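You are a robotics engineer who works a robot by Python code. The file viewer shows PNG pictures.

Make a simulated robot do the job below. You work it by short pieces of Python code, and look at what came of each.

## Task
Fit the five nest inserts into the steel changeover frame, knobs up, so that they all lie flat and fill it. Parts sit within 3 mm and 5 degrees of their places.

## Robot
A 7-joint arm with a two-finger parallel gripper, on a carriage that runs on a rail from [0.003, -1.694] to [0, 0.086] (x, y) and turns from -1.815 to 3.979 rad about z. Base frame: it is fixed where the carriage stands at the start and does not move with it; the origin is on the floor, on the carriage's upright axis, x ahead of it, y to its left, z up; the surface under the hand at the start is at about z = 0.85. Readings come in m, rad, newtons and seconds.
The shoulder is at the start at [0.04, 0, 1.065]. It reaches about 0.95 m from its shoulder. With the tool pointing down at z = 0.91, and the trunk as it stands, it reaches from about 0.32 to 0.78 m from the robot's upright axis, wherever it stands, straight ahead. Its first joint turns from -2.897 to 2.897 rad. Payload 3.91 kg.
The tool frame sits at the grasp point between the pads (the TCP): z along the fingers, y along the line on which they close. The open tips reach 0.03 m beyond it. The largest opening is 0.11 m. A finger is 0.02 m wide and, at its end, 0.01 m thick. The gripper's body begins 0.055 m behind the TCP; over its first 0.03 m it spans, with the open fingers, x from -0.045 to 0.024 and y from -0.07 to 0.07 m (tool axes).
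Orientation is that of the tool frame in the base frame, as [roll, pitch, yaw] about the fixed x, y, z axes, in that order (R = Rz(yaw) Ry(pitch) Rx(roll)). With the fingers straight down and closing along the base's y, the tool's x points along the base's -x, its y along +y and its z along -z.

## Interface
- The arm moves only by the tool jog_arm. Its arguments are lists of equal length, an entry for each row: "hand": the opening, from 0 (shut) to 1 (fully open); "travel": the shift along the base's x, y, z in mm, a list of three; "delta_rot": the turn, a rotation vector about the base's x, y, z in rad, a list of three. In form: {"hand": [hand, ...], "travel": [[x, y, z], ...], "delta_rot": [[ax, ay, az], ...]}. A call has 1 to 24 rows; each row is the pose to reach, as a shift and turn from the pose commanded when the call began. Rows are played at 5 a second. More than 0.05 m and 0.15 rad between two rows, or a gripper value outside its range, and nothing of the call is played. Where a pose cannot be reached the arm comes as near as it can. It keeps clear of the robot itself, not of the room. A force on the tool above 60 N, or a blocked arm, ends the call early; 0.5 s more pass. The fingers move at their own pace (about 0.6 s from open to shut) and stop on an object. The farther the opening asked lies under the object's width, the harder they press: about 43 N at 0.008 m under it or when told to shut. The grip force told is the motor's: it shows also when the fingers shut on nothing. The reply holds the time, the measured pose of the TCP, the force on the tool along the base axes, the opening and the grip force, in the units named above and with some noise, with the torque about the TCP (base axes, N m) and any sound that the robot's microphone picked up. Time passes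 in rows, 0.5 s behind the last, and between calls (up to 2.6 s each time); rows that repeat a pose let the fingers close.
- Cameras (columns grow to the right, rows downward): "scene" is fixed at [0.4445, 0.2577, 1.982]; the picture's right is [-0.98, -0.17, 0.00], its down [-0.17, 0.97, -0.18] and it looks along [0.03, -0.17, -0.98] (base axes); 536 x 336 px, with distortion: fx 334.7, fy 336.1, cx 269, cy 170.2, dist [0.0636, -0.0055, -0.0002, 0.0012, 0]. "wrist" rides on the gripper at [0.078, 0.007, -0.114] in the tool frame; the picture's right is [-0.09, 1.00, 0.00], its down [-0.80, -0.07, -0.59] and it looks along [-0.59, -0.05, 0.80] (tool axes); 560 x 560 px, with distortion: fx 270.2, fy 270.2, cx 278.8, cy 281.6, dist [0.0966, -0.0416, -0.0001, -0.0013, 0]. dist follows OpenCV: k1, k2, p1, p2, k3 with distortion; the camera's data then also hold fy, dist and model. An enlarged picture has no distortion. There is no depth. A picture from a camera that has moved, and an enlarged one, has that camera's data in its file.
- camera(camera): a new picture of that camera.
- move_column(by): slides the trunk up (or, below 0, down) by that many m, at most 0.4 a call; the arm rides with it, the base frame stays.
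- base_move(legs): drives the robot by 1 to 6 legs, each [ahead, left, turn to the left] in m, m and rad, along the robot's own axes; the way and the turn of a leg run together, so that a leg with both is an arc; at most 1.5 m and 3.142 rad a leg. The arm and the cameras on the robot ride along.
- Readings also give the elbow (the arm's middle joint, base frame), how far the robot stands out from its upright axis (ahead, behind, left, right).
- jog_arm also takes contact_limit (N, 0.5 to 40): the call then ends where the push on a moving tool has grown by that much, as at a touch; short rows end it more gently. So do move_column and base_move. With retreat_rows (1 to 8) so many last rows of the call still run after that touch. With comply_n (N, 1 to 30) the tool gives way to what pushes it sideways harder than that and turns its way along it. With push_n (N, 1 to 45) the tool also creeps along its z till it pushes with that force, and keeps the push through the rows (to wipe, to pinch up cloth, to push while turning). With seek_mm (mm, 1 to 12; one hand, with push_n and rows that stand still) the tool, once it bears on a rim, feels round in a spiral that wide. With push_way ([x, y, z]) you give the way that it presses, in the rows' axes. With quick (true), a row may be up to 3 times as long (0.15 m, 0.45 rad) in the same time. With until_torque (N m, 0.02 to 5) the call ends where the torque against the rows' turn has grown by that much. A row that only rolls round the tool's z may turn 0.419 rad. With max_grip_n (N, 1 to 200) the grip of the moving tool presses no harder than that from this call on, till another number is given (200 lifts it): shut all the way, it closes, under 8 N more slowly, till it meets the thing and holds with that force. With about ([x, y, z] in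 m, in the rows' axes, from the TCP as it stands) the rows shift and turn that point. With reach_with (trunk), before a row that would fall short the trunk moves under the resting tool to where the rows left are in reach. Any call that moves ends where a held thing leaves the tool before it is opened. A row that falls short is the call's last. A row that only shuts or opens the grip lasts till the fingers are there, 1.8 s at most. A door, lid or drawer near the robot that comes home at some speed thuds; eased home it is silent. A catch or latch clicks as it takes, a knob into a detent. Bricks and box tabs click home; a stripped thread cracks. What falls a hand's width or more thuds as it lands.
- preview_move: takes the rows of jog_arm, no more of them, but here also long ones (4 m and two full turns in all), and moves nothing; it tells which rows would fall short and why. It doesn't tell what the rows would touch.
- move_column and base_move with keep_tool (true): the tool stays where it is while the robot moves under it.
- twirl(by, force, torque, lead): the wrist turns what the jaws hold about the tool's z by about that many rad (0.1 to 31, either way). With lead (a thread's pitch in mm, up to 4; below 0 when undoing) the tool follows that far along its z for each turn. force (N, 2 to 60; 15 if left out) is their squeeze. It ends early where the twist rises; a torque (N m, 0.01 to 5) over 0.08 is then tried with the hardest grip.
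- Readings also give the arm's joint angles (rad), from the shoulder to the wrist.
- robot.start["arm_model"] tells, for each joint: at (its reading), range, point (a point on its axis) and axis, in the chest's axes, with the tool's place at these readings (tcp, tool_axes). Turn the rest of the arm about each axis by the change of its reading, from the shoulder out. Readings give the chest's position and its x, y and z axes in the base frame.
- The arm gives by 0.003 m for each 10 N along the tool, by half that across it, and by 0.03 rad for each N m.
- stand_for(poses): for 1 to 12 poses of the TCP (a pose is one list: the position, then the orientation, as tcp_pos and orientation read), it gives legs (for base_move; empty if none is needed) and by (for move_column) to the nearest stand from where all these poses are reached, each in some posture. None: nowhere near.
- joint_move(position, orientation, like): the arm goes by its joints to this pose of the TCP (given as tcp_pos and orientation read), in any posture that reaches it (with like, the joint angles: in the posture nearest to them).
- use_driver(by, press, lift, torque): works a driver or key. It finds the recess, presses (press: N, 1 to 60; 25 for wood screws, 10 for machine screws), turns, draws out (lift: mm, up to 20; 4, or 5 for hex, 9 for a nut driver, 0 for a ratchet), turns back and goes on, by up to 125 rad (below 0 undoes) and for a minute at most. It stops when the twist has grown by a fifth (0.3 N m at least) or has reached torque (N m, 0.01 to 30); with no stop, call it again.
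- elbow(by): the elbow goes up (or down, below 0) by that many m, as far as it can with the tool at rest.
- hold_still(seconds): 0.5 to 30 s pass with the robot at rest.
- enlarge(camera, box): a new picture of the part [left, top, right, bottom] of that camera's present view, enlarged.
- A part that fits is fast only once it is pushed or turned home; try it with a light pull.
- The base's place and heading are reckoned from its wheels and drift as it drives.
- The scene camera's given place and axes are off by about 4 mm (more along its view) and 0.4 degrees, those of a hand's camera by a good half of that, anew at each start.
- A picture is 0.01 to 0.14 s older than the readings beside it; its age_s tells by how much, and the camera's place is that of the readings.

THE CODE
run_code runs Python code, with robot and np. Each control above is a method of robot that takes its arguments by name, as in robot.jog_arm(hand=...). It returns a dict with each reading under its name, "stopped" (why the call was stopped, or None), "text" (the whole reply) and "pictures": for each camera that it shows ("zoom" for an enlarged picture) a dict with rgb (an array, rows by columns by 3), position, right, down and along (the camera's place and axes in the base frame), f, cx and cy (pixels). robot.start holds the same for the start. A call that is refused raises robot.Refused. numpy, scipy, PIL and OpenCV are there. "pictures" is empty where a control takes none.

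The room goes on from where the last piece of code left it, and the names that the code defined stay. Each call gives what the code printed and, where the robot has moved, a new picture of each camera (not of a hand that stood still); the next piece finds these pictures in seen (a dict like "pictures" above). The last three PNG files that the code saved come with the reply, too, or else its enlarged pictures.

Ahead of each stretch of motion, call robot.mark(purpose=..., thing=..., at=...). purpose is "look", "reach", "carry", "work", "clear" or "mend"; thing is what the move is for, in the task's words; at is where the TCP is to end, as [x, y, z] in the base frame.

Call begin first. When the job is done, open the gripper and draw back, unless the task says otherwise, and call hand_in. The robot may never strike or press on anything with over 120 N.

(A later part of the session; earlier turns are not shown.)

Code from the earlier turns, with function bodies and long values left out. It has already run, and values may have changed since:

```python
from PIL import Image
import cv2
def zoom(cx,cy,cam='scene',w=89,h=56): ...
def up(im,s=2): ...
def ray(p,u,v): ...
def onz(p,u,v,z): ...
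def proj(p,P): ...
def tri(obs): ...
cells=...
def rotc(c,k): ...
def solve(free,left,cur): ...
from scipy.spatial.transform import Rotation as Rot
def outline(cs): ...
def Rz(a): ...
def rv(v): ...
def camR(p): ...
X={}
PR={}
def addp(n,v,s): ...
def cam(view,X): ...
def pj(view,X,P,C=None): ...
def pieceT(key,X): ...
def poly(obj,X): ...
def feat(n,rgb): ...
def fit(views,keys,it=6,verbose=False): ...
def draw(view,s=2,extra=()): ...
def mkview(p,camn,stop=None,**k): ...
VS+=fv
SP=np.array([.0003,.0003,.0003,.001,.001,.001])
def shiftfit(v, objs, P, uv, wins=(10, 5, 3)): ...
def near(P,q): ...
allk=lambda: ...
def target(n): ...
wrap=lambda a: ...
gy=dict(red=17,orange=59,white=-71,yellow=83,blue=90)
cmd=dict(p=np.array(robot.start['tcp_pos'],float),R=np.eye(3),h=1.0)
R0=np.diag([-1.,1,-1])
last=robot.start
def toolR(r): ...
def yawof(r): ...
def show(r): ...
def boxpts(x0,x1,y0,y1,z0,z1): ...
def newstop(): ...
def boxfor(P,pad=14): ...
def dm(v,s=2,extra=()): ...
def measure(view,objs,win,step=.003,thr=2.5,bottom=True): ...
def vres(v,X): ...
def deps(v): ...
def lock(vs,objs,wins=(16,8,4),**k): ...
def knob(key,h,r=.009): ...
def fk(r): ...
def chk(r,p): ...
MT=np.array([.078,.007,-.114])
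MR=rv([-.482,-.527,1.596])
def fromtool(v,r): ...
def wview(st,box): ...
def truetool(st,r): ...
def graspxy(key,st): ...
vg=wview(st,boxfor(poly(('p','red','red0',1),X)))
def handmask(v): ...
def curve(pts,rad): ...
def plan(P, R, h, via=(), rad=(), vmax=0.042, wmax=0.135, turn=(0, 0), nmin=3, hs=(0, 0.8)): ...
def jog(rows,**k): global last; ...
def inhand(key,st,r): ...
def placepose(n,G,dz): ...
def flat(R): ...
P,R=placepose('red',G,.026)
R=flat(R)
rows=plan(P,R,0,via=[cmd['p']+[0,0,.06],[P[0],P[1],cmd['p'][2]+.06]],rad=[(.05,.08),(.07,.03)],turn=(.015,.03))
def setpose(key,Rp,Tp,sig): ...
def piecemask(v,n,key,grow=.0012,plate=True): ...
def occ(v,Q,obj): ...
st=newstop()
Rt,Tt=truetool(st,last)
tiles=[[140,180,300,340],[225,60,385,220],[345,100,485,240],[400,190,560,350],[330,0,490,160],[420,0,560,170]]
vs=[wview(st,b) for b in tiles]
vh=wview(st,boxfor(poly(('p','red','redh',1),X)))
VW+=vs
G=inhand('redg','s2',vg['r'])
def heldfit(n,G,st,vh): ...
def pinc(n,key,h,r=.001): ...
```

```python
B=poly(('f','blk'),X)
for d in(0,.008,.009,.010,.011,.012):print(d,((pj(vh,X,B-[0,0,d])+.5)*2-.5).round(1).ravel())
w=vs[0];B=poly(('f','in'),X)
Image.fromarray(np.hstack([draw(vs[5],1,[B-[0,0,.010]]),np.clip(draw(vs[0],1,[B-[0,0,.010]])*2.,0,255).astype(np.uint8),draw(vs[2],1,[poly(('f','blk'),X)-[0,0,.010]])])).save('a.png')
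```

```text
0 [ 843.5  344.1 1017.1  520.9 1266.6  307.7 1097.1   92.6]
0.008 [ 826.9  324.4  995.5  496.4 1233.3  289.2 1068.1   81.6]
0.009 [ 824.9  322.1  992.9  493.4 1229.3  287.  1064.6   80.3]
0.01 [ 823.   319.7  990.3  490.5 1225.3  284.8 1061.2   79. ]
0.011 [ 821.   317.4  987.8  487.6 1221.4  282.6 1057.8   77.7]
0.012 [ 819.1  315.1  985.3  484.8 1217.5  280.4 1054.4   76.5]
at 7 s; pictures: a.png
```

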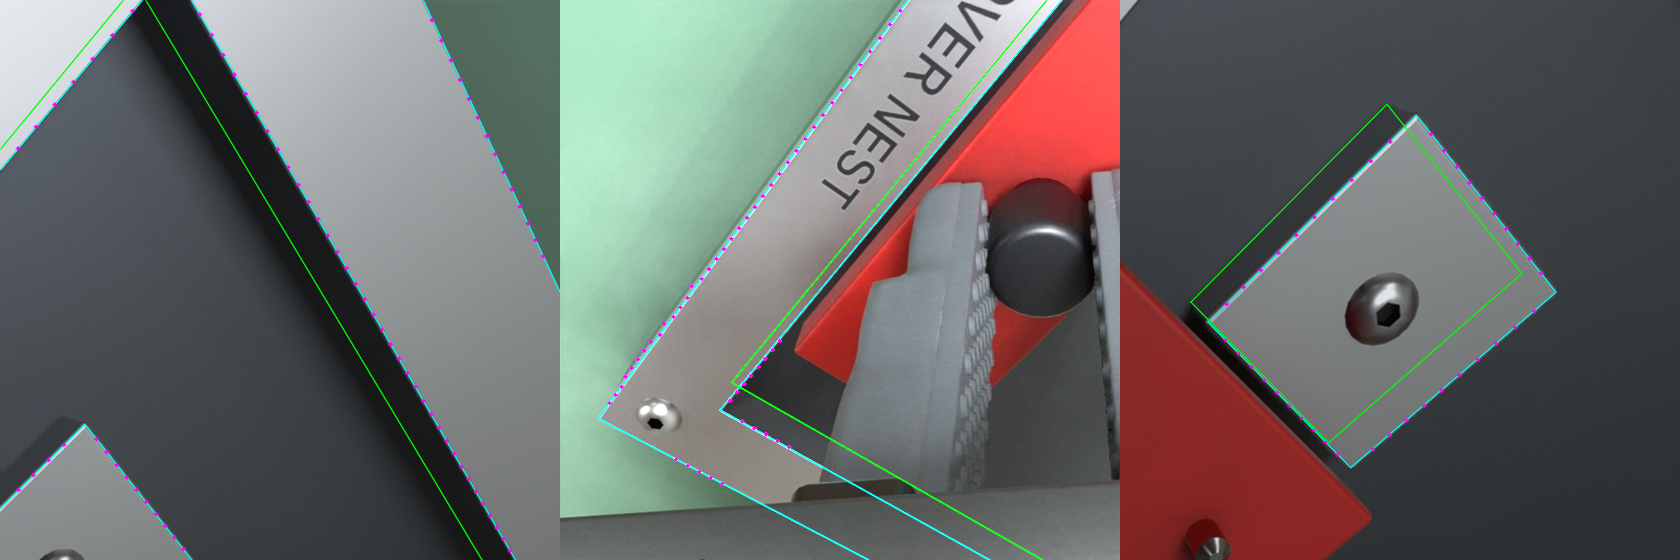

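```python
def insert_rows(n,over=.0012,bias=(0,0)):
    key=n+'h';Rp,Tp=pieceT(key,X);tp,ta=target(n);Rt,Tt=truetool(st,last)
    D=Rz(ta)@Rp.T;goal=np.r_[tp+np.array(bias),X['zt'][0]+X['fd'][4]-.010-over]
    d=goal-D@(Tp-Tt)-Tt;w=Rot.from_matrix(D).as_rotvec();print('shift',d*1000,'turn',w*1000)
    zs=np.r_[-.002,np.linspace(-.005,d[2],4)]
    return dict(hand=[0.]*5,travel=[[d[0]*1000,d[1]*1000,z*1000] for z in zs],delta_rot=[w.tolist()]*5)
r=jog(insert_rows('red'),contact_limit=8)
st=newstop();vs=[wview(st,b) for b in tiles[:5]];vh2=wview(st,[195,130,420,305])
Rt,Tt=truetool(st,last);setpose('redp',Rt@G[0],Tt+Rt@G[1],[.002,.002,.0003,.003,.003,.02])
for w in vs:w['pm']={'redp':piecemask(w,'red','redp',.002)}
lock(vs,['frame'],wins=(10,6,4));fit(vs,[st]);print(X[st]*1000)
heldfit('red',G,st,vh2)
Image.fromarray(dm(vh2,2)).save('a.png')
```

```text
shift [  1.1323   0.4879 -18.6523] turn [ 2.2428 -4.5865 -1.1864]
t 8.2 stop None p [0.397, 0.1276, 0.9046] yaw -44.55 tilt [-0.0004  0.0004] F [-1.5, -0.3, 6.4] T [-0.03, 0.03, -0.02] open 0.0164 gf 43.0 q [-0.305, 0.368, 0.044, 2.271, -0.031, 0.504, 1.15] trunk [-0.51, 0.08] [0.0009, 0.0, -0.0]
 meas-cmd [ 0.9396 -1.0704  3.1734] [-2.6687  5.0008  3.0184] []
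[-1.0911  0.1551  0.1007 -0.0665  0.0565  0.3637]
pred [  395.5692   127.2928    10.6415    -3.5434     4.7152 -1565.9027]
meas [  395.6435   127.5925    10.6262    -3.3919     4.7471 -1568.0651]
meas [  395.6905   127.2687    10.5515    -3.8504     5.0099 -1568.7685]
target [396.2019 128.417 ] -1568.480563639162
at 8 s; pictures: scene, wrist, a.png
```

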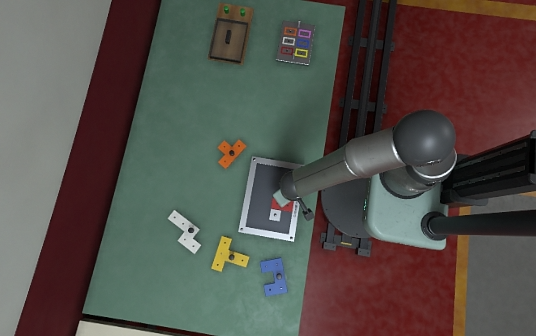

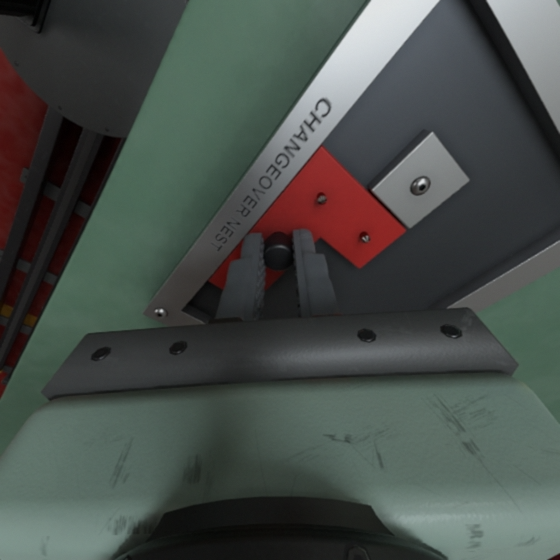

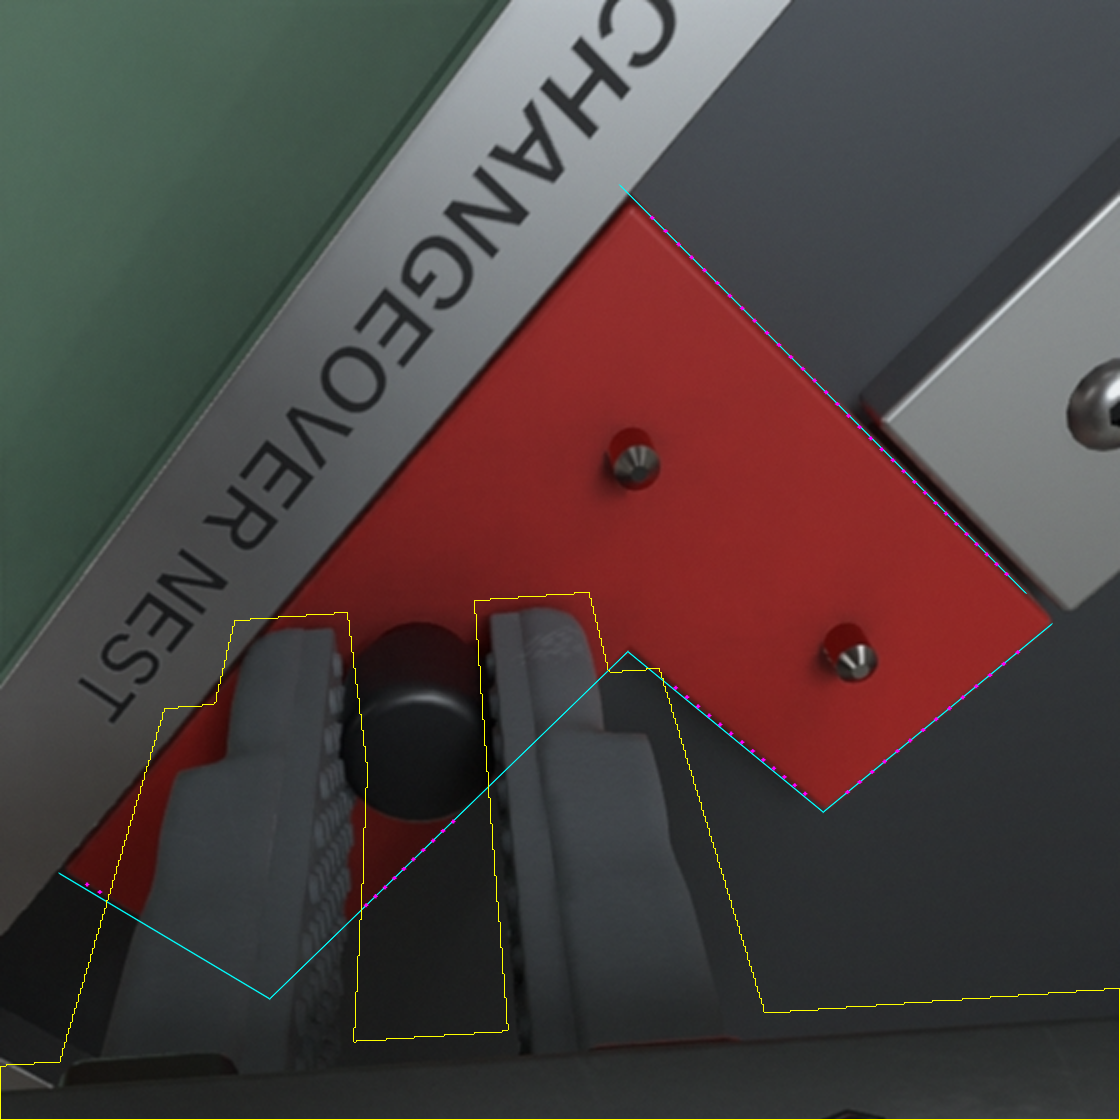

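```python
VW+=vs;rp1=last
r=jog(dict(hand=[0.],travel=[[.3,1.1,2.4]],delta_rot=[[0,0,0]]))
def look(n,G,tiles,placed=(),hb=None):
    global st,vs,vh
    st=newstop();vs=[wview(st,b) for b in tiles]
    Rt,Tt=truetool(st,last);setpose(n+'h',Rt@G[0],Tt+Rt@G[1],[.002,.002,.0003,.003,.003,.02])
    vh=wview(st,hb or boxfor(poly(('p',n,n+'h',1),X)))
    for w in vs:
        w['pm']={n+'h':piecemask(w,n,n+'h',.002)}
        for m in placed:w['pm'][m+'k']=piecemask(w,m,m+'p',plate=False)
    lock(vs,['frame'],wins=(12,6,3));fit(vs,[st]);print('stop',X[st]*1000)
    heldfit(n,G,st,vh)
look('red',G,tiles[:5],hb=[195,130,420,305])
Image.fromarray(dm(vh,2)).save('a.png')
```

```text
t 8.6 stop None p [0.3972, 0.1285, 0.9026] yaw -44.55 tilt [-0.0004  0.0004] F [0.6, 0.3, 0.4] T [-0.02, 0.04, -0.01] open 0.0164 gf 43.2 q [-0.307, 0.368, 0.044, 2.267, -0.031, 0.506, 1.154] trunk [-0.51, 0.08] [0.0009, 0.0, -0.0]
 meas-cmd [ 0.8396 -1.2704 -1.2266] [-2.6687  5.0008  3.0184] []
stop [-0.6225  0.2014  1.6326  0.4093 -1.9551 -0.4385]
pred [  396.5074   128.274     10.2462    -3.0643     2.7063 -1566.7115]
meas [  396.5804   128.5798    10.2349    -2.8926     2.7    -1568.8781]
meas [  397.3474   128.2253     9.6138    -5.3197     6.2069 -1566.9794]
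target [396.2019 128.417 ] -1568.480563639162
at 9 s; pictures: scene, wrist, a.png
```

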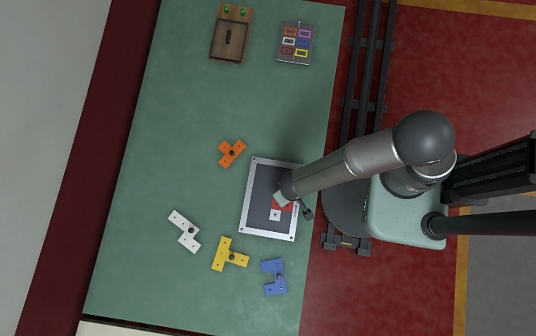

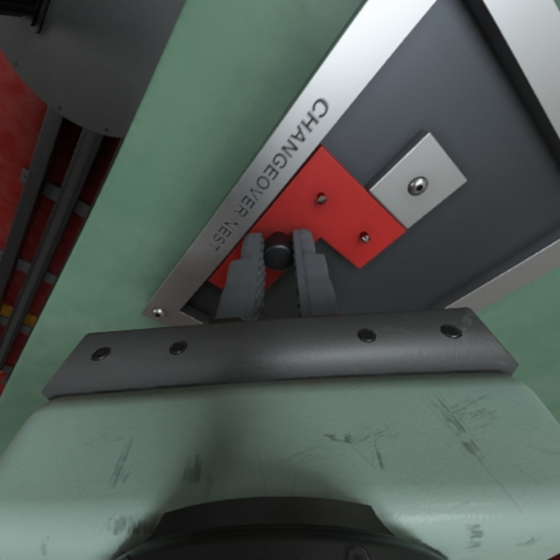

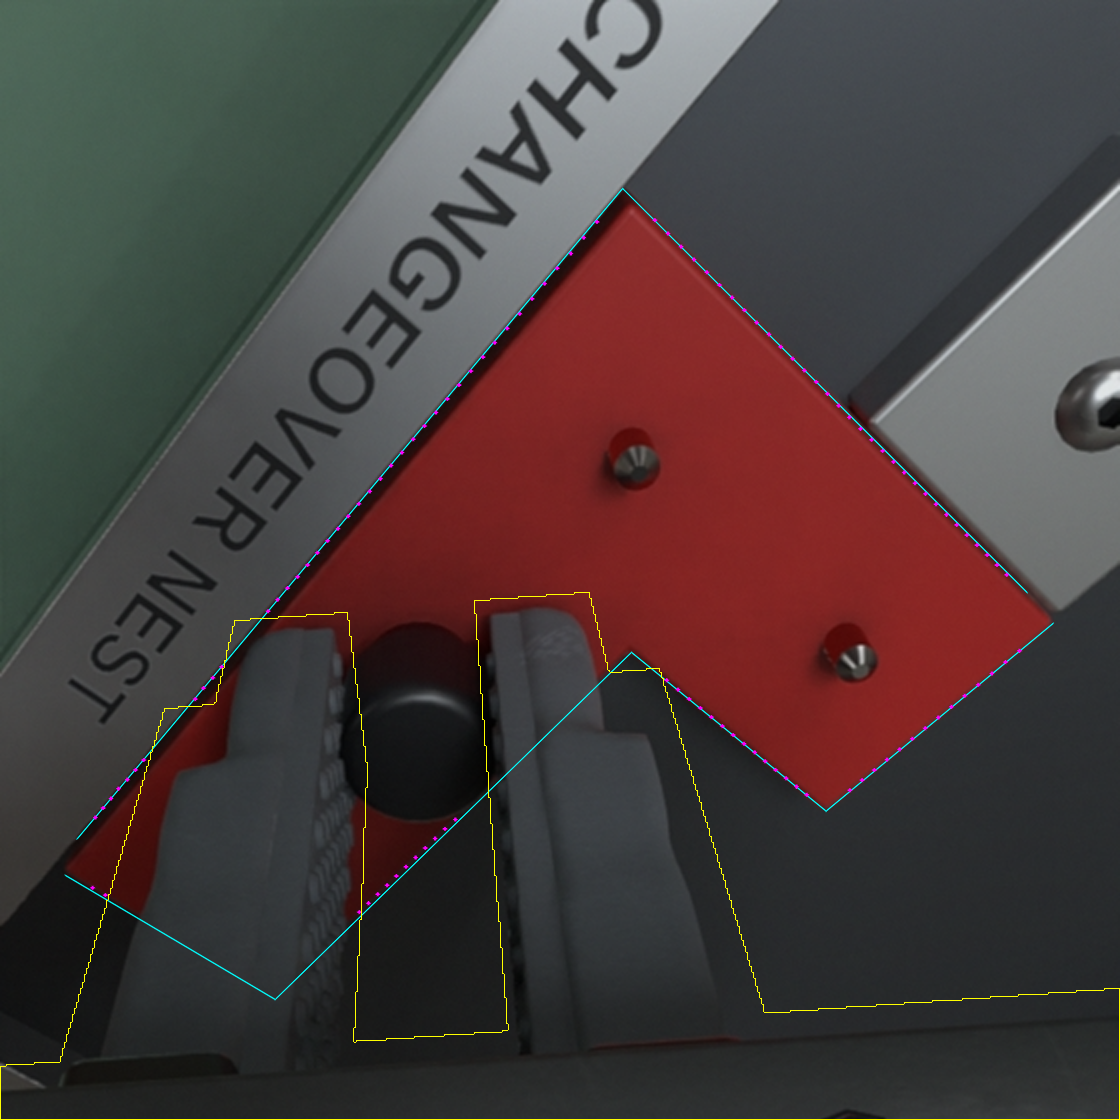

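```python
VW+=vs
done=set()
for w in VW:
    if w['stop'] and w['stop'] not in done:
        done.add(w['stop']);e=X[w['stop']];r=w['r'];Rf,Tf=fk(r)
        print(w['stop'],r['orientation'],'fit',(e*1000).round(1),'given',((w['given'][0]-w['pic']['position'])*1000).round(1),(Rot.from_matrix(w['given'][1]@w['R'].T).as_rotvec()*1000).round(1),'fk',((Tf+Rf@MT-w['pic']['position'])*1000).round(1),(Rot.from_matrix(Rf@MR@w['R'].T).as_rotvec()*1000).round(1))
```

```text
s0 [3.14, 0.0, -3.141] fit [-0.4 -0.1  0.2 -0.2  0.3 -0.6] given [-3.  -0.7 -0.2] [-1.4  1.2 -0.2] fk [-1.3  0.5  0. ] [-1.8  0.3 -0.9]
s1 [-3.136, -0.001, -2.847] fit [ 0.8  0.2  0.   0.4 -0.9 -0.3] given [-0.9  0.4 -0. ] [ 2.1 -0.6  0.4] fk [ 0.1 -0.2  0.1] [ 0.6 -1.5  0.4]
s2 [3.136, 0.001, -2.846] fit [ 0.   0.  -0.1 -0.2  0.   0. ] given [-0.1 -1.2 -1. ] [ 0.3  0.8 -1.6] fk [ 0.2 -0.7  0.1] [-1.6 -0.8 -0.9]
s3 [-3.141, 0.0, 2.364] fit [-0.4 -0.1 -0.1  1.   0.3  0. ] given [-1.5 -0.7 -0.4] [ 1.8 -0.8 -1.3] fk [-0.2 -0.1 -0.5] [ 1.2 -1.3  0. ]
s4 [-3.141, 0.0, 2.364] fit [-1.1  0.2  0.1 -0.1  0.1  0.4] given [-2.5 -0.6 -0.8] [ 2.6 -0.6 -1.1] fk [-1.6  0.1 -0.9] [0.8 0.7 0.8]
s5 [-3.141, 0.0, 2.364] fit [-0.6  0.2  1.6  0.4 -2.  -0.4] given [-0.7 -0.9  1.6] [ 1.7  0.4 -1.8] fk [-0.2  0.5  1.6] [ 1.5 -1.2 -1.2]
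at 9 s; pictures: none, as the robot has not moved
```

```python
SP[:]=[.0006,.0006,.0006,.0015,.0015,.0015]
def stopprior(w):
    r=w['r'];Rf,Tf=fk(r)
    a=np.r_[w['given'][0]-w['pic']['position']-toolR(r)@[.0005,-.0005,0],Rot.from_matrix(w['given'][1]@w['R'].T).as_rotvec()]
    b=np.r_[Tf+Rf@MT-w['pic']['position'],Rot.from_matrix(Rf@MR@w['R'].T).as_rotvec()]
    PR[w['stop']]=((a+b)/3,SP.copy())
for w in VW:
    if w['stop']:stopprior(w)
_wv=wview
def wview(st,box):
    v=_wv(st,box);stopprior(v);return v
def cat(a,b): return {k:a[k]+b[k] for k in a}
OPEN=.32
robot.mark(purpose='clear',thing='red nest insert',at=list(cmd['p']+[0,0,.05]))
r=jog(dict(hand=[0.,OPEN],travel=[[-.4,-.1,0]]*2,delta_rot=[[0,0,0]]*2))
def topre(n):
    kp=X[n+'0'][:2];z=.955
    rows=plan([*kp,.925],Rz(np.radians(gy[n]))@R0,OPEN,via=[[*cmd['p'][:2],z],[*kp,z]],rad=[(.033,.05),(.05,.028)],turn=(.02,.004))
    print(len(rows['hand']),robot.preview_move(**rows)['text'])
    robot.mark(purpose='reach',thing=n+' nest insert',at=[*kp,.8935])
    return jog(rows)
assert r['opening']>.03
r=topre('orange')
```

```text
t 9.3 stop None p [0.3972, 0.1286, 0.9026] yaw -44.55 tilt [-0.0004  0.0004] F [0.6, -0.4, -0.3] T [-0.03, -0.01, 0.0] open 0.0354 gf 0.0 q [-0.307, 0.368, 0.044, 2.267, -0.031, 0.506, 1.154] trunk [-0.51, 0.08] [0.0009, 0.0, -0.0]
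 meas-cmd [ 1.2396 -1.0704 -1.2266] [-2.6687  5.0008  3.0184] []
19 every row is in reach
t 13.5 stop None p [0.6125, 0.0194, 0.9251] yaw 59.28 tilt [ 0.0014 -0.0015] F [0.6, 0.7, 0.1] T [0.03, -0.01, 0.0] open 0.0354 gf 0.0 q [0.234, 0.728, 0.387, 1.576, -0.323, 0.899, -0.768] trunk [-0.51, 0.08] [0.0009, 0.0, -0.0]
 meas-cmd [ 0.5997 -0.7483  0.1   ] [ 1.4128 -1.5347  4.8478] []
at 14 s; pictures: scene, wrist
```

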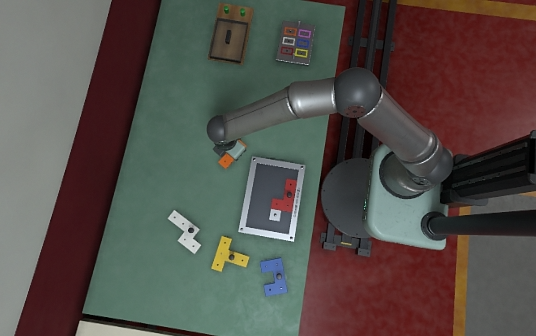

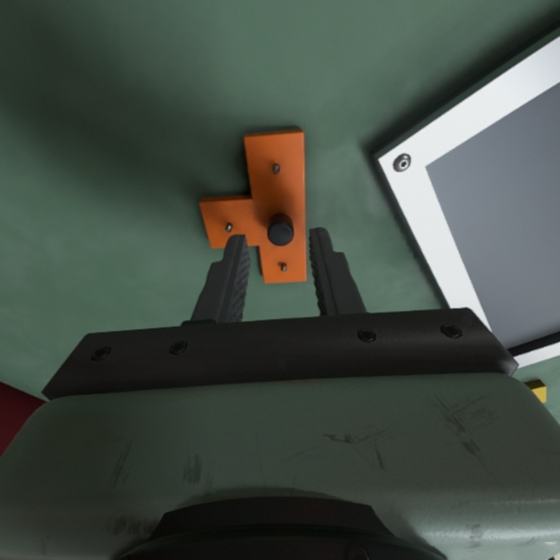

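```python
st=newstop();v=wview(st,boxfor(poly(('p','orange','orange0',1),X)));vs=[wview(st,[360,50,540,230]),wview(st,[400,210,560,370])]
lock([v]+vs,[('orange','orange0'),'frame']);VW+=[v]+vs
tp,ta=target('red');addp('redp',[*tp,.010,0,0,wrap(ta)],np.array([.01,.01,3e-4,1e-4,1e-4,.1]))
zs=mkview(zoom(276,200),'scene')
for w in(5,3):measure(zs,[('red','redp')],w,bottom=False);fit([zs],['redp'])
# the wall edge beside the seated insert stays usable; held-insert heights are refit below
fit(VS+VW,[k for k in X if k not in('redh','redp')],it=10,verbose=True);fit([zs],['redp'],verbose=True);print(target('red'))
Image.fromarray(dm(v,2,[knob('orange0',.018)]+pinc('orange','orange0',.007))).save('a.png')
Image.fromarray(draw(zs,2)).save('b.png')
```

```text
scene [ 3.03 -0.46 -1.72  2.13  0.59  4.88] +- [1.91 1.66 3.73 1.43 1.67 1.52]
wrist [-0.27 -1.19 -0.27  0.21  0.32  3.74] +- [0.27 0.46 1.03 1.14 1.14 1.29]
fs [-0.94  3.54] +- [3.17 1.22]
zt [849.94] +- [1.02]
t [9.91] +- [0.37]
c [35.94] +- [0.06]
g [0.52] +- [0.04]
frame [449.5  146.73   1.91] +- [0.4  0.38 1.51]
fd [ 0.55  0.59 19.56 17.21 19.17] +- [0.06 0.08 0.03 0.03 0.42]
white0 [ 693.21  295.71    0.     -0.     -0.   -466.67] +- [0.6  0.61 0.01 0.1  0.1  2.69]
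yellow0 [ 547.22  356.62   -0.      0.     -0.   -129.95] +- [0.56 0.61 0.01 0.1  0.1  2.8 ]
blue0 [386.8  388.37   0.     0.     0.   345.28] +- [0.61 0.67 0.01 0.1  0.1  3.02]
orange0 [ 611.42   19.98   -0.      0.      0.   -550.29] +- [0.44 0.38 0.01 0.1  0.1  1.8 ]
red0 [ 389.82 -260.63    0.      0.      0.   -492.63] +- [0.68 0.49 0.01 0.1  0.1  1.84]
s0 [-1.3   0.47  0.05 -0.53  0.68 -1.23] +- [0.46 0.45 0.43 0.94 1.1  0.75]
s1 [ 0.36  0.43 -0.2   1.08 -1.07 -0.19] +- [0.45 0.45 0.39 1.38 1.39 1.25]
tip [ 9.19  0.77 29.98] +- [0.29 0.29 0.49]
s2 [ 0.16 -0.37 -0.39 -0.62  0.   -0.8 ] +- [0.58 0.58 0.39 1.46 1.46 1.5 ]
redg [ 389.8  -261.78    0.      0.38    0.08 -493.8 ] +- [0.73 0.66 0.1  1.93 1.98 3.  ]
s3 [-0.5  -0.24 -0.67  1.05  0.18 -0.54] +- [0.32 0.35 0.28 0.97 0.89 0.7 ]
s4 [-1.21 -0.21 -0.55  1.23 -0.15 -0.18] +- [0.32 0.35 0.29 1.07 0.94 0.73]
s5 [-0.56 -0.1   1.4   0.7  -0.42 -0.52] +- [0.32 0.35 0.29 1.07 0.93 0.72]
s6 [-0.69 -0.72 -0.07  0.65 -0.16 -0.27] +- [0.41 0.48 0.3  1.28 1.24 0.79]
med res [0.13, 0.08, 0.26, 0.15, 0.13, 0.12, 0.1, 0.11, 0.19, 0.05, 0.08, 0.12, 0.13, 0.19, 0.17, 0.13, 0.09, 0.14, 0.14, 0.18, 0.1, 0.19, 0.09, 0.14, 0.16, 0.12, 0.23, 0.13, 0.13, 0.19]
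redp [  396.25   128.76    10.02    -0.       0.   -1567.42] +- [0.09 0.14 0.3  0.1  0.1  2.59]
med res [0.07]
(array([0.3956, 0.1287]), np.float64(4.714296764505173))
at 14 s; pictures: a.png, b.png
```

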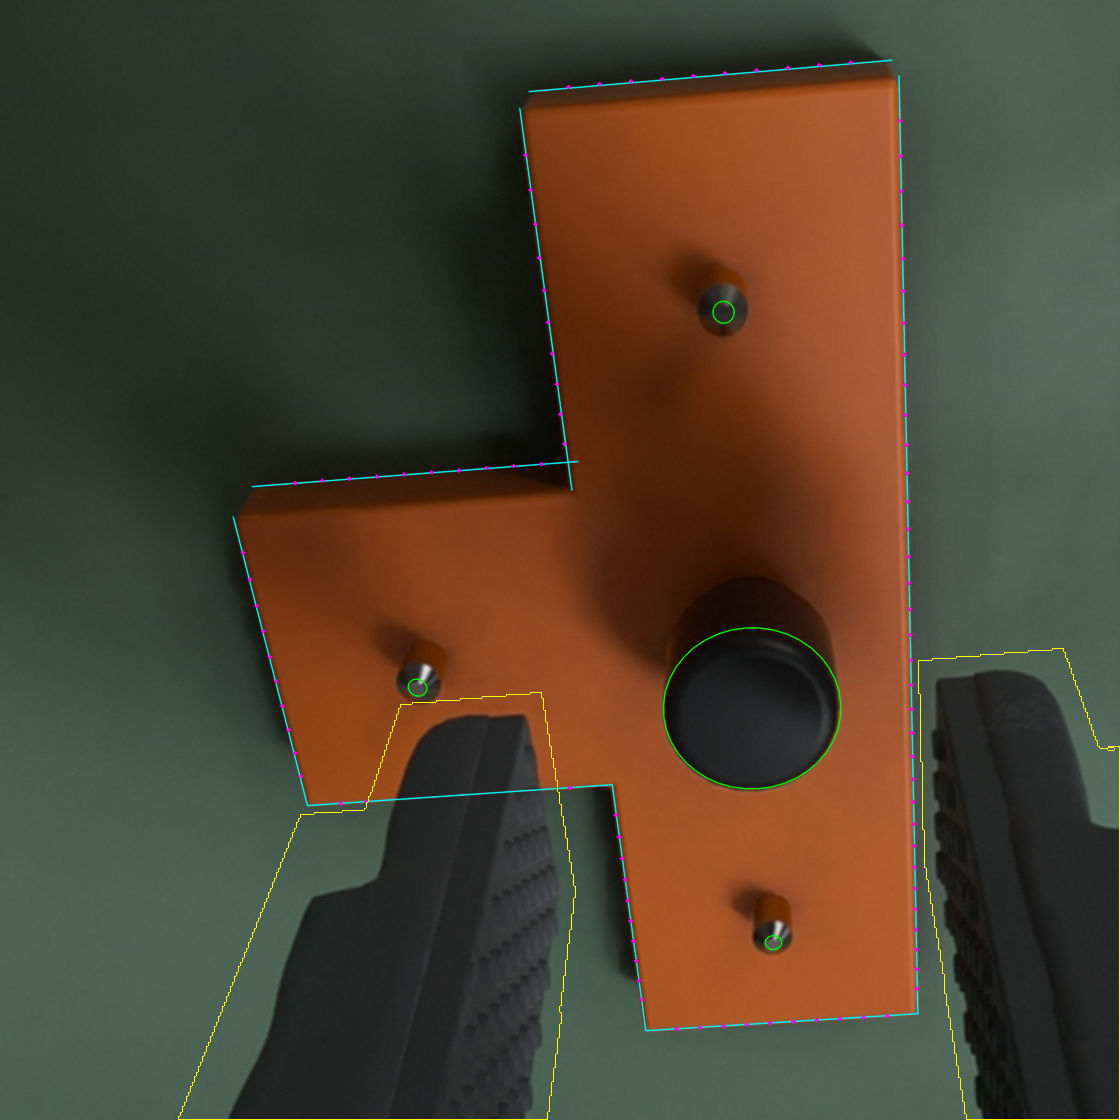

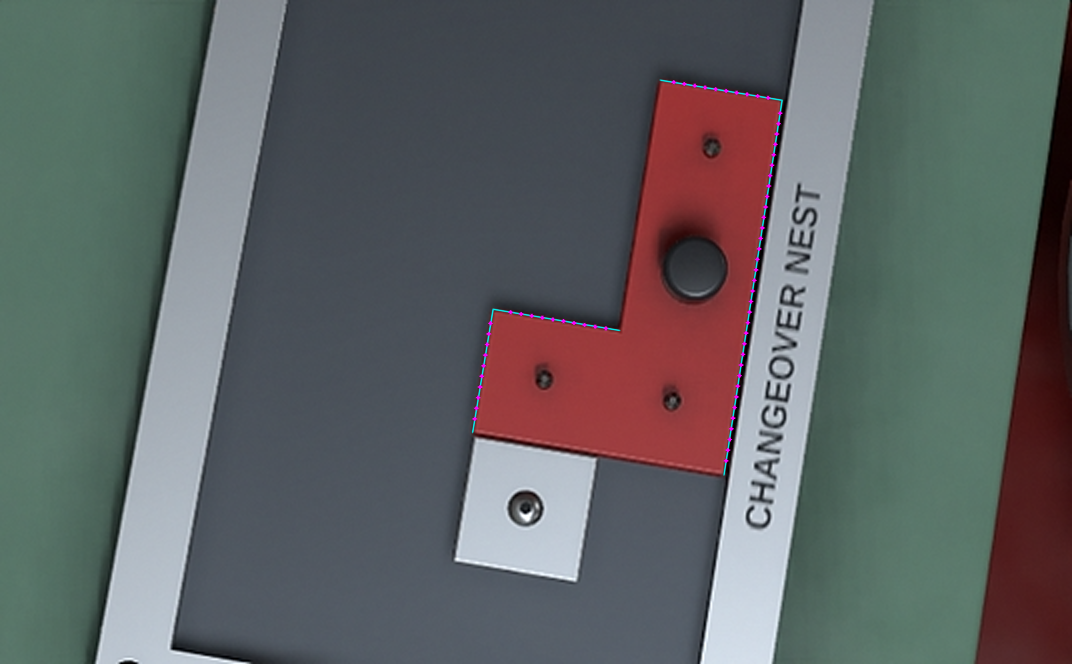

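```python
GV={}
def grasp(n):
    global st,vg
    Rt,Tt=truetool(st,last);goal=np.r_[X[n+'0'][:2],X['zt'][0]+.0435];d=(goal-Tt-np.r_[Rt[:2,2]*.022,0])*1000;print('d',d);d=d.round()
    T=[[d[0],d[1],d[2]*f] for f in(.2,.6,.9,1,1)]
    r=jog(dict(hand=[OPEN]*4+[0.],travel=T,delta_rot=[[0,0,0]]*5))
    st=newstop();vg=wview(st,boxfor(poly(('p',n,n+'0',1),X)));GV[n]=vg
    addp(n+'g',X[n+'0'],np.array([.002,.002,1e-4,.002,.002,.05]))
    X[st]=PR[st][0].copy()
    for w in(12,6,4):measure(vg,[(n,n+'g')],w,step=.002);fit([vg],[n+'g'])
    VW.append(vg)
def fitall(verbose):
    fit(VS+VW,[k for k in X if not(k[:-1] in cells and k[-1] in 'hp')],it=8,verbose=verbose)
grasp('orange')
vs=[wview(st,[390,60,560,230]),wview(st,[420,210,560,370])];lock(vs,['frame']);VW+=vs
fitall(['orange0','orangeg',st,'fd','t','g','zt','frame'])
Image.fromarray(dm(vg,2,[knob('orangeg',.018)]+pinc('orange','orangeg',.007))).save('a.png')
```

```text
d [ -0.4646   1.1989 -31.635 ]
t 15.1 stop None p [0.6114, 0.0206, 0.8931] yaw 59.16 tilt [ 0.0014 -0.0015] F [-0.5, -0.8, 0.7] T [-0.01, 0.02, 0.0] open 0.0162 gf 43.0 q [0.218, 0.777, 0.367, 1.588, -0.342, 0.84, -0.75] trunk [-0.51, 0.08] [0.0009, 0.0, -0.0]
 meas-cmd [-0.5003 -0.5483  0.1   ] [ 1.4113 -1.5361  2.8478] []
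zt [850.29] +- [0.97]
t [9.96] +- [0.28]
g [0.52] +- [0.03]
frame [449.29 146.82   1.9 ] +- [0.35 0.33 1.49]
fd [ 0.56  0.59 19.56 17.22 19.09] +- [0.06 0.08 0.03 0.03 0.35]
orange0 [ 611.22   20.02   -0.      0.      0.   -550.26] +- [0.38 0.34 0.01 0.1  0.1  1.78]
s7 [ 0.15 -0.45 -0.23  0.21  0.41  0.15] +- [0.35 0.4  0.28 1.26 1.17 0.8 ]
orangeg [ 611.37   19.8     0.02    0.73    0.16 -548.44] +- [0.39 0.35 0.1  1.7  1.87 2.22]
med res [0.13, 0.08, 0.25, 0.18, 0.14, 0.11, 0.1, 0.11, 0.2, 0.04, 0.08, 0.12, 0.14, 0.19, 0.18, 0.12, 0.1, 0.15, 0.15, 0.18, 0.1, 0.18, 0.09, 0.14, 0.16, 0.12, 0.2, 0.11, 0.1, 0.16, 0.09, 0.04, 0.09]
at 15 s; pictures: scene, wrist, a.png
```

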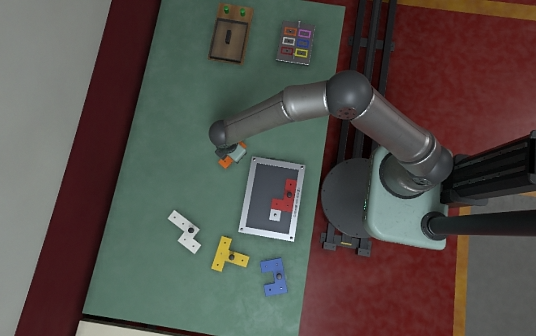

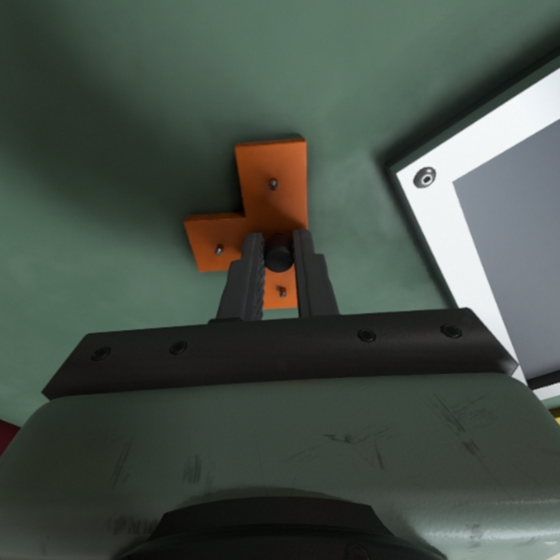

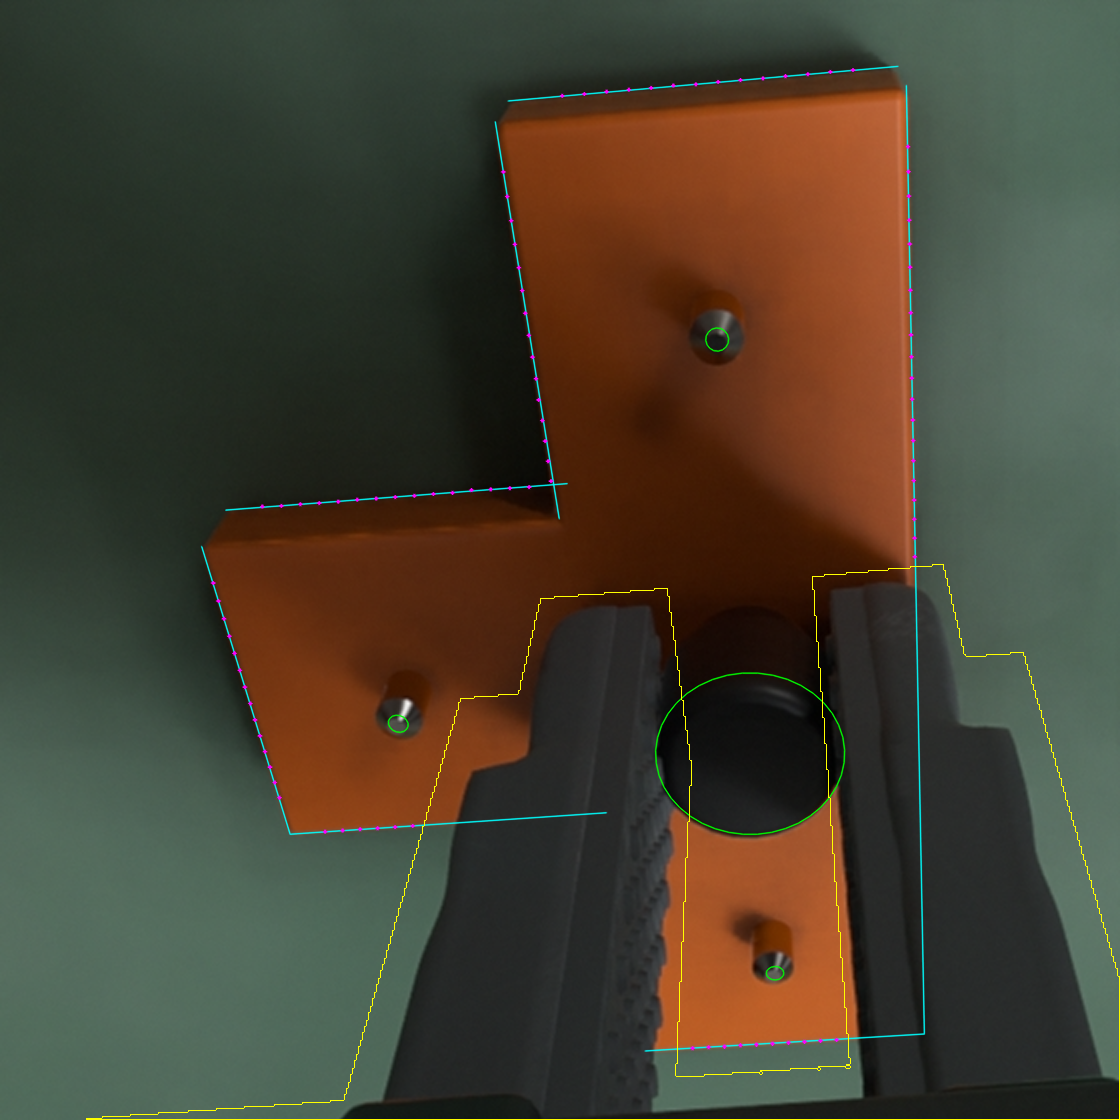

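```python
cmd['p']=cmd['p']+[.0001,-.0009,-.0002]
cmd['R']=cmd['R']@Rot.from_euler('xyz',[3.136,.001,-2.846]).as_matrix().T@rv([.003,.0004,0])@Rz(np.radians(17.12))@R0
BIAS=dict(orange=(.0003,-.0002),yellow=(.0004,0),white=(.0004,0),blue=(0,0),red=(0,0))
def carry(n,lift,turn,wmax=.135,rad=None):
    global G
    G=inhand(n+'g',GV[n]['stop'],GV[n]['r']);P,R=placepose(n,G,.026);R=flat(R);P[:2]=target(n)[0]+BIAS[n]-(R@G[1])[:2];print(G[1],P)
    z=cmd['p'][2]+lift
    rows=plan(P,R,0,via=[[*cmd['p'][:2],z],[*P[:2],z]],rad=rad or [(.02,.04),(.04,.015)],turn=turn,wmax=wmax)
    pv=robot.preview_move(**rows)['text'];print(len(rows['hand']),pv);assert 'every row is in reach' in pv
    robot.mark(purpose='carry',thing=n+' nest insert',at=[P[0],P[1],P[2]-.0165])
    return jog(rows)
r=carry('orange',.047,(.003,.002),wmax=.146)
```

```text
[ 0.0005 -0.0001  0.0425] [0.5037 0.0923 0.9188]
22 every row is in reach
t 19.8 stop None p [0.5048, 0.0919, 0.9202] yaw -89.19 tilt [ 0.002  -0.0006] F [-0.1, 0.9, -0.8] T [-0.01, -0.02, -0.01] open 0.0162 gf 43.0 q [-0.377, 0.513, -0.223, 1.953, 0.173, 0.693, 1.604] trunk [-0.51, 0.08] [0.0009, 0.0, -0.0]
 meas-cmd [ 1.1154 -0.4336  1.3595] [ 2.0077 -0.5661  1.92  ] []
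at 20 s; pictures: scene, wrist
```

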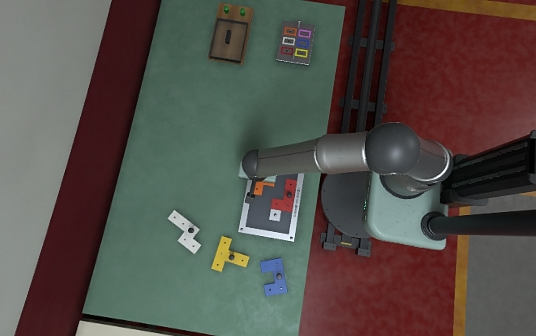

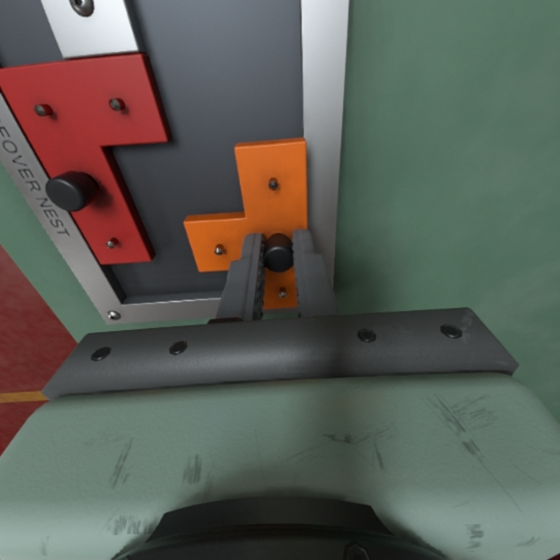

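```python
def heldfit(n,G,st,vh):
    Rt,Tt=truetool(st,last);key=n+'h'
    setpose(key,Rt@G[0],Tt+Rt@G[1],[.001,.001,.0002,.002,.002,.02]);p0=X[key].copy()
    for w in(6,3,3): measure(vh,[(n,key)],w,step=.002,bottom=False);fit([vh],[key])
    print('pred',rel(n,p0));print('meas',rel(n,X[key]))
def rel(n,q):
    tp,ta=target(n);return (np.r_[q[:2]-tp,q[2:5],wrap(q[5]-ta)]*1000).round(2)
def look(n,tiles,placed=(),hb=None):
    global st,vs,vh,G
    st=newstop();vs=[wview(st,b) for b in tiles];X[st]=PR[st][0].copy()
    Rt,Tt=truetool(st,last);setpose(n+'h',Rt@G[0],Tt+Rt@G[1],[.002,.002,.0003,.003,.003,.02])
    vh=wview(st,hb or boxfor(poly(('p',n,n+'h',1),X)))
    for w in vs:
        w['pm']={n+'h':piecemask(w,n,n+'h',.002)}
        for m in placed:w['pm'][m+'k']=piecemask(w,m,m+'p',plate=False)
    lock(vs,['frame'],wins=(10,5,3));VW.extend(vs)
    import io,contextlib
    fit(VS+VW,[k for k in X if not(k[:-1] in cells and k[-1] in 'hp')],it=6)
    print('stop',X[st]*1000,'res',[round(float(np.median(abs(vres(w,X)))),2) for w in vs if w['m']],'fd',X['fd']*1000,'g',X['g']*1000,'frame',X['frame']*1000)
    G=inhand(n+'g',GV[n]['stop'],GV[n]['r']);heldfit(n,G,st,vh)
    print('true-cmd',(truetool(st,last)[1]-cmd['p'])*1000)
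    ims=[]
    ws=[dict(w) for w in vs]
    if placed:
        for m in placed:PR[m+'p']=(np.r_[X[m+'p'][:2],X['fd'][4]-.0095,0,0,X[m+'p'][5]],np.array([.0005,.0005,2e-4,1e-4,1e-4,.005]))
        for win in(5,3):
            for w in ws:measure(w,[(m,m+'p') for m in placed],win,bottom=False)
            fit(ws,[m+'p' for m in placed])
        for m in placed:print(m,rel(m,X[m+'p']))
        for w,w0 in zip(ws,vs):w['m']=w['m']+w0['m']
    ims=[dm(w,1) for w in ws+[vh]]
    while len(ims)%3:ims.append(ims[0]*0)
    Image.fromarray(np.vstack([np.hstack(ims[i:i+3]) for i in range(0,len(ims),3)])).save('a.png')
tl=[[20,0,180,160],[0,110,160,270],[70,190,230,350],[240,0,400,160],[240,140,400,300]]
look('orange',tl,['red'])
```

```text
stop [-0.4895 -0.3693 -0.6173  1.9677 -0.2261 -2.3656] res [0.12, 0.09, 0.1, 0.14, 0.16] fd [ 0.5552  0.6112 19.5708 17.2133 19.04  ] g [0.5087] frame [449.2548 146.8678   1.8574]
pred [ 0.81 -0.6  26.61  5.63 -1.25 -0.87]
meas [ 0.69 -0.61 26.55  5.85 -1.64 -1.16]
true-cmd [ 0.4679 -0.5641  0.5879]
red [ 0.67 -0.2   9.41  0.01 -0.    2.2 ]
at 20 s; pictures: a.png
```

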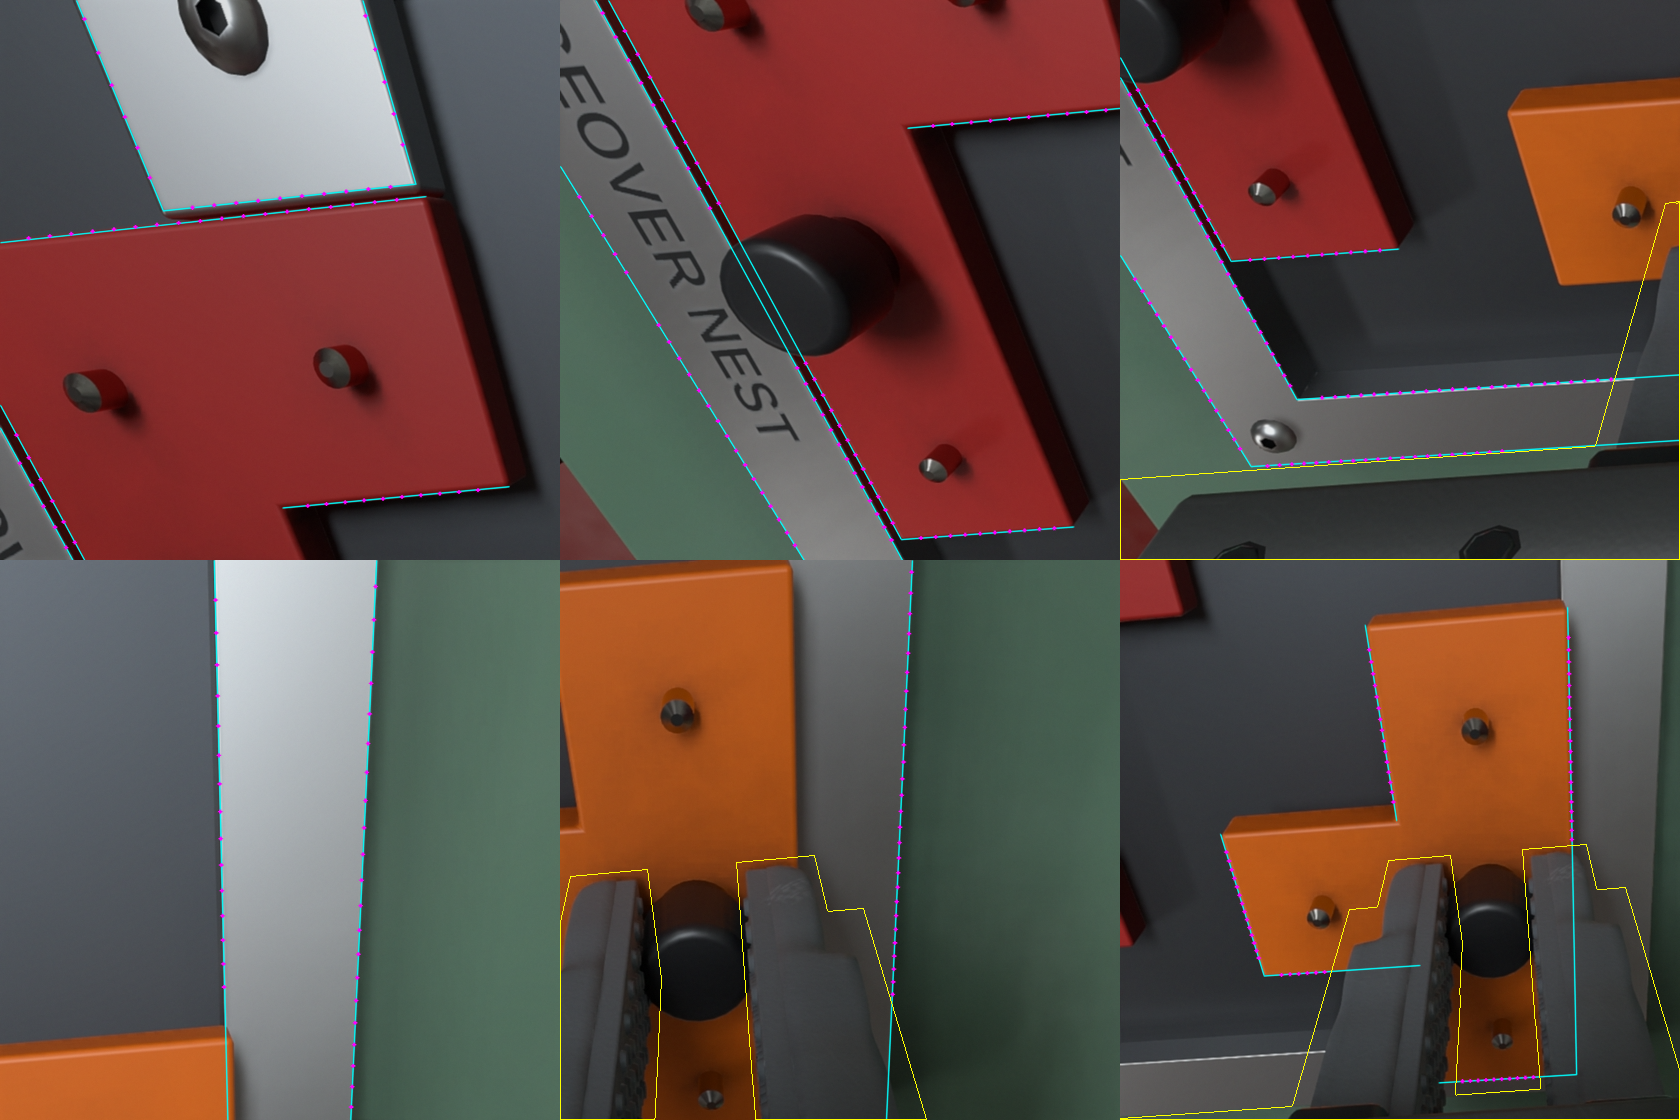

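```python
def insert(entry,final,dz,w=(0,0,0)):
    T=[[*entry,-2.],[*entry,-6.],[*entry,-10.5],[*final,-14.5],[*final,dz]]
    return jog(dict(hand=[0.]*5,travel=T,delta_rot=[list(w)]*5),contact_limit=5)
r=insert((-1,1),(0,0),-18)
look('orange',[[0,0,160,160],[0,120,160,280],[60,190,220,350],[240,0,400,160],[240,140,400,300]],['red'])
```

```text
t 21.7 stop stopped in row 5: the force on the tool changed by as much as was asked; the commanded pose now lies on the row's line, as far along as the tool got p [0.5039, 0.0917, 0.9033] yaw -89.13 tilt [0.003  0.0006] F [0.1, -0.3, 0.9] T [-0.03, -0.01, 0.01] open 0.0162 gf 43.0 q [-0.37, 0.545, -0.215, 1.96, 0.183, 0.654, 1.593] trunk [-0.51, 0.08] [0.0009, 0.0, -0.0]
t: 21.7
tcp_pos: [0.5039, 0.0917, 0.9033]
orientation: [-3.141, -0.003, 1.586]
contact_force: [0.1, -0.3, 0.9]
torque: [-0.03, -0.01, 0.01]
opening: 0.0162
gripper_force: 43.0
joint angles: [-0.37, 0.545, -0.215, 1.96, 0.183, 0.654, 1.593]
elbow: [0.2541, 0.0763, 1.3698]
joints allow a turn about the tool's z of: [2.094, -5.585]
trunk travel left (down, up): [-0.51, 0.08]
robot x, y, heading: [0.0009, 0.0, -0.0]
stands out: [0.561, 0.209, 0.296, 1.904]
chest position: [-0.0004, 0.0002, 1.0645]
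chest axes: [[1.0, 0.0, 0.0], [0.0, 1.0, 0.0], [0.0, 0.0, 1.0]]
stopped in row 5: the force on the tool changed by as much as was asked; the commanded pose now lies on the row's line, as far along as the tool got
 meas-cmd [0. 0. 0.] [0. 0. 0.] []
stop [ 0.1637  0.1058 -0.8068 -0.1818 -0.7358 -0.5557] res [0.12, 0.18, 0.09, 0.15, 0.21] fd [ 0.563   0.6192 19.5674 17.211  19.0352] g [0.5064] frame [449.2046 146.8707   1.7864]
pred [ 0.81 -0.58  9.65  4.54 -0.48  1.79]
meas [ 0.58 -1.02  9.46  3.34 -1.9  -0.77]
true-cmd [ 0.2045  0.0883 -0.7969]
red [ 0.68 -0.23  9.42  0.01 -0.    2.24]
at 22 s; pictures: scene, wrist, a.png
```

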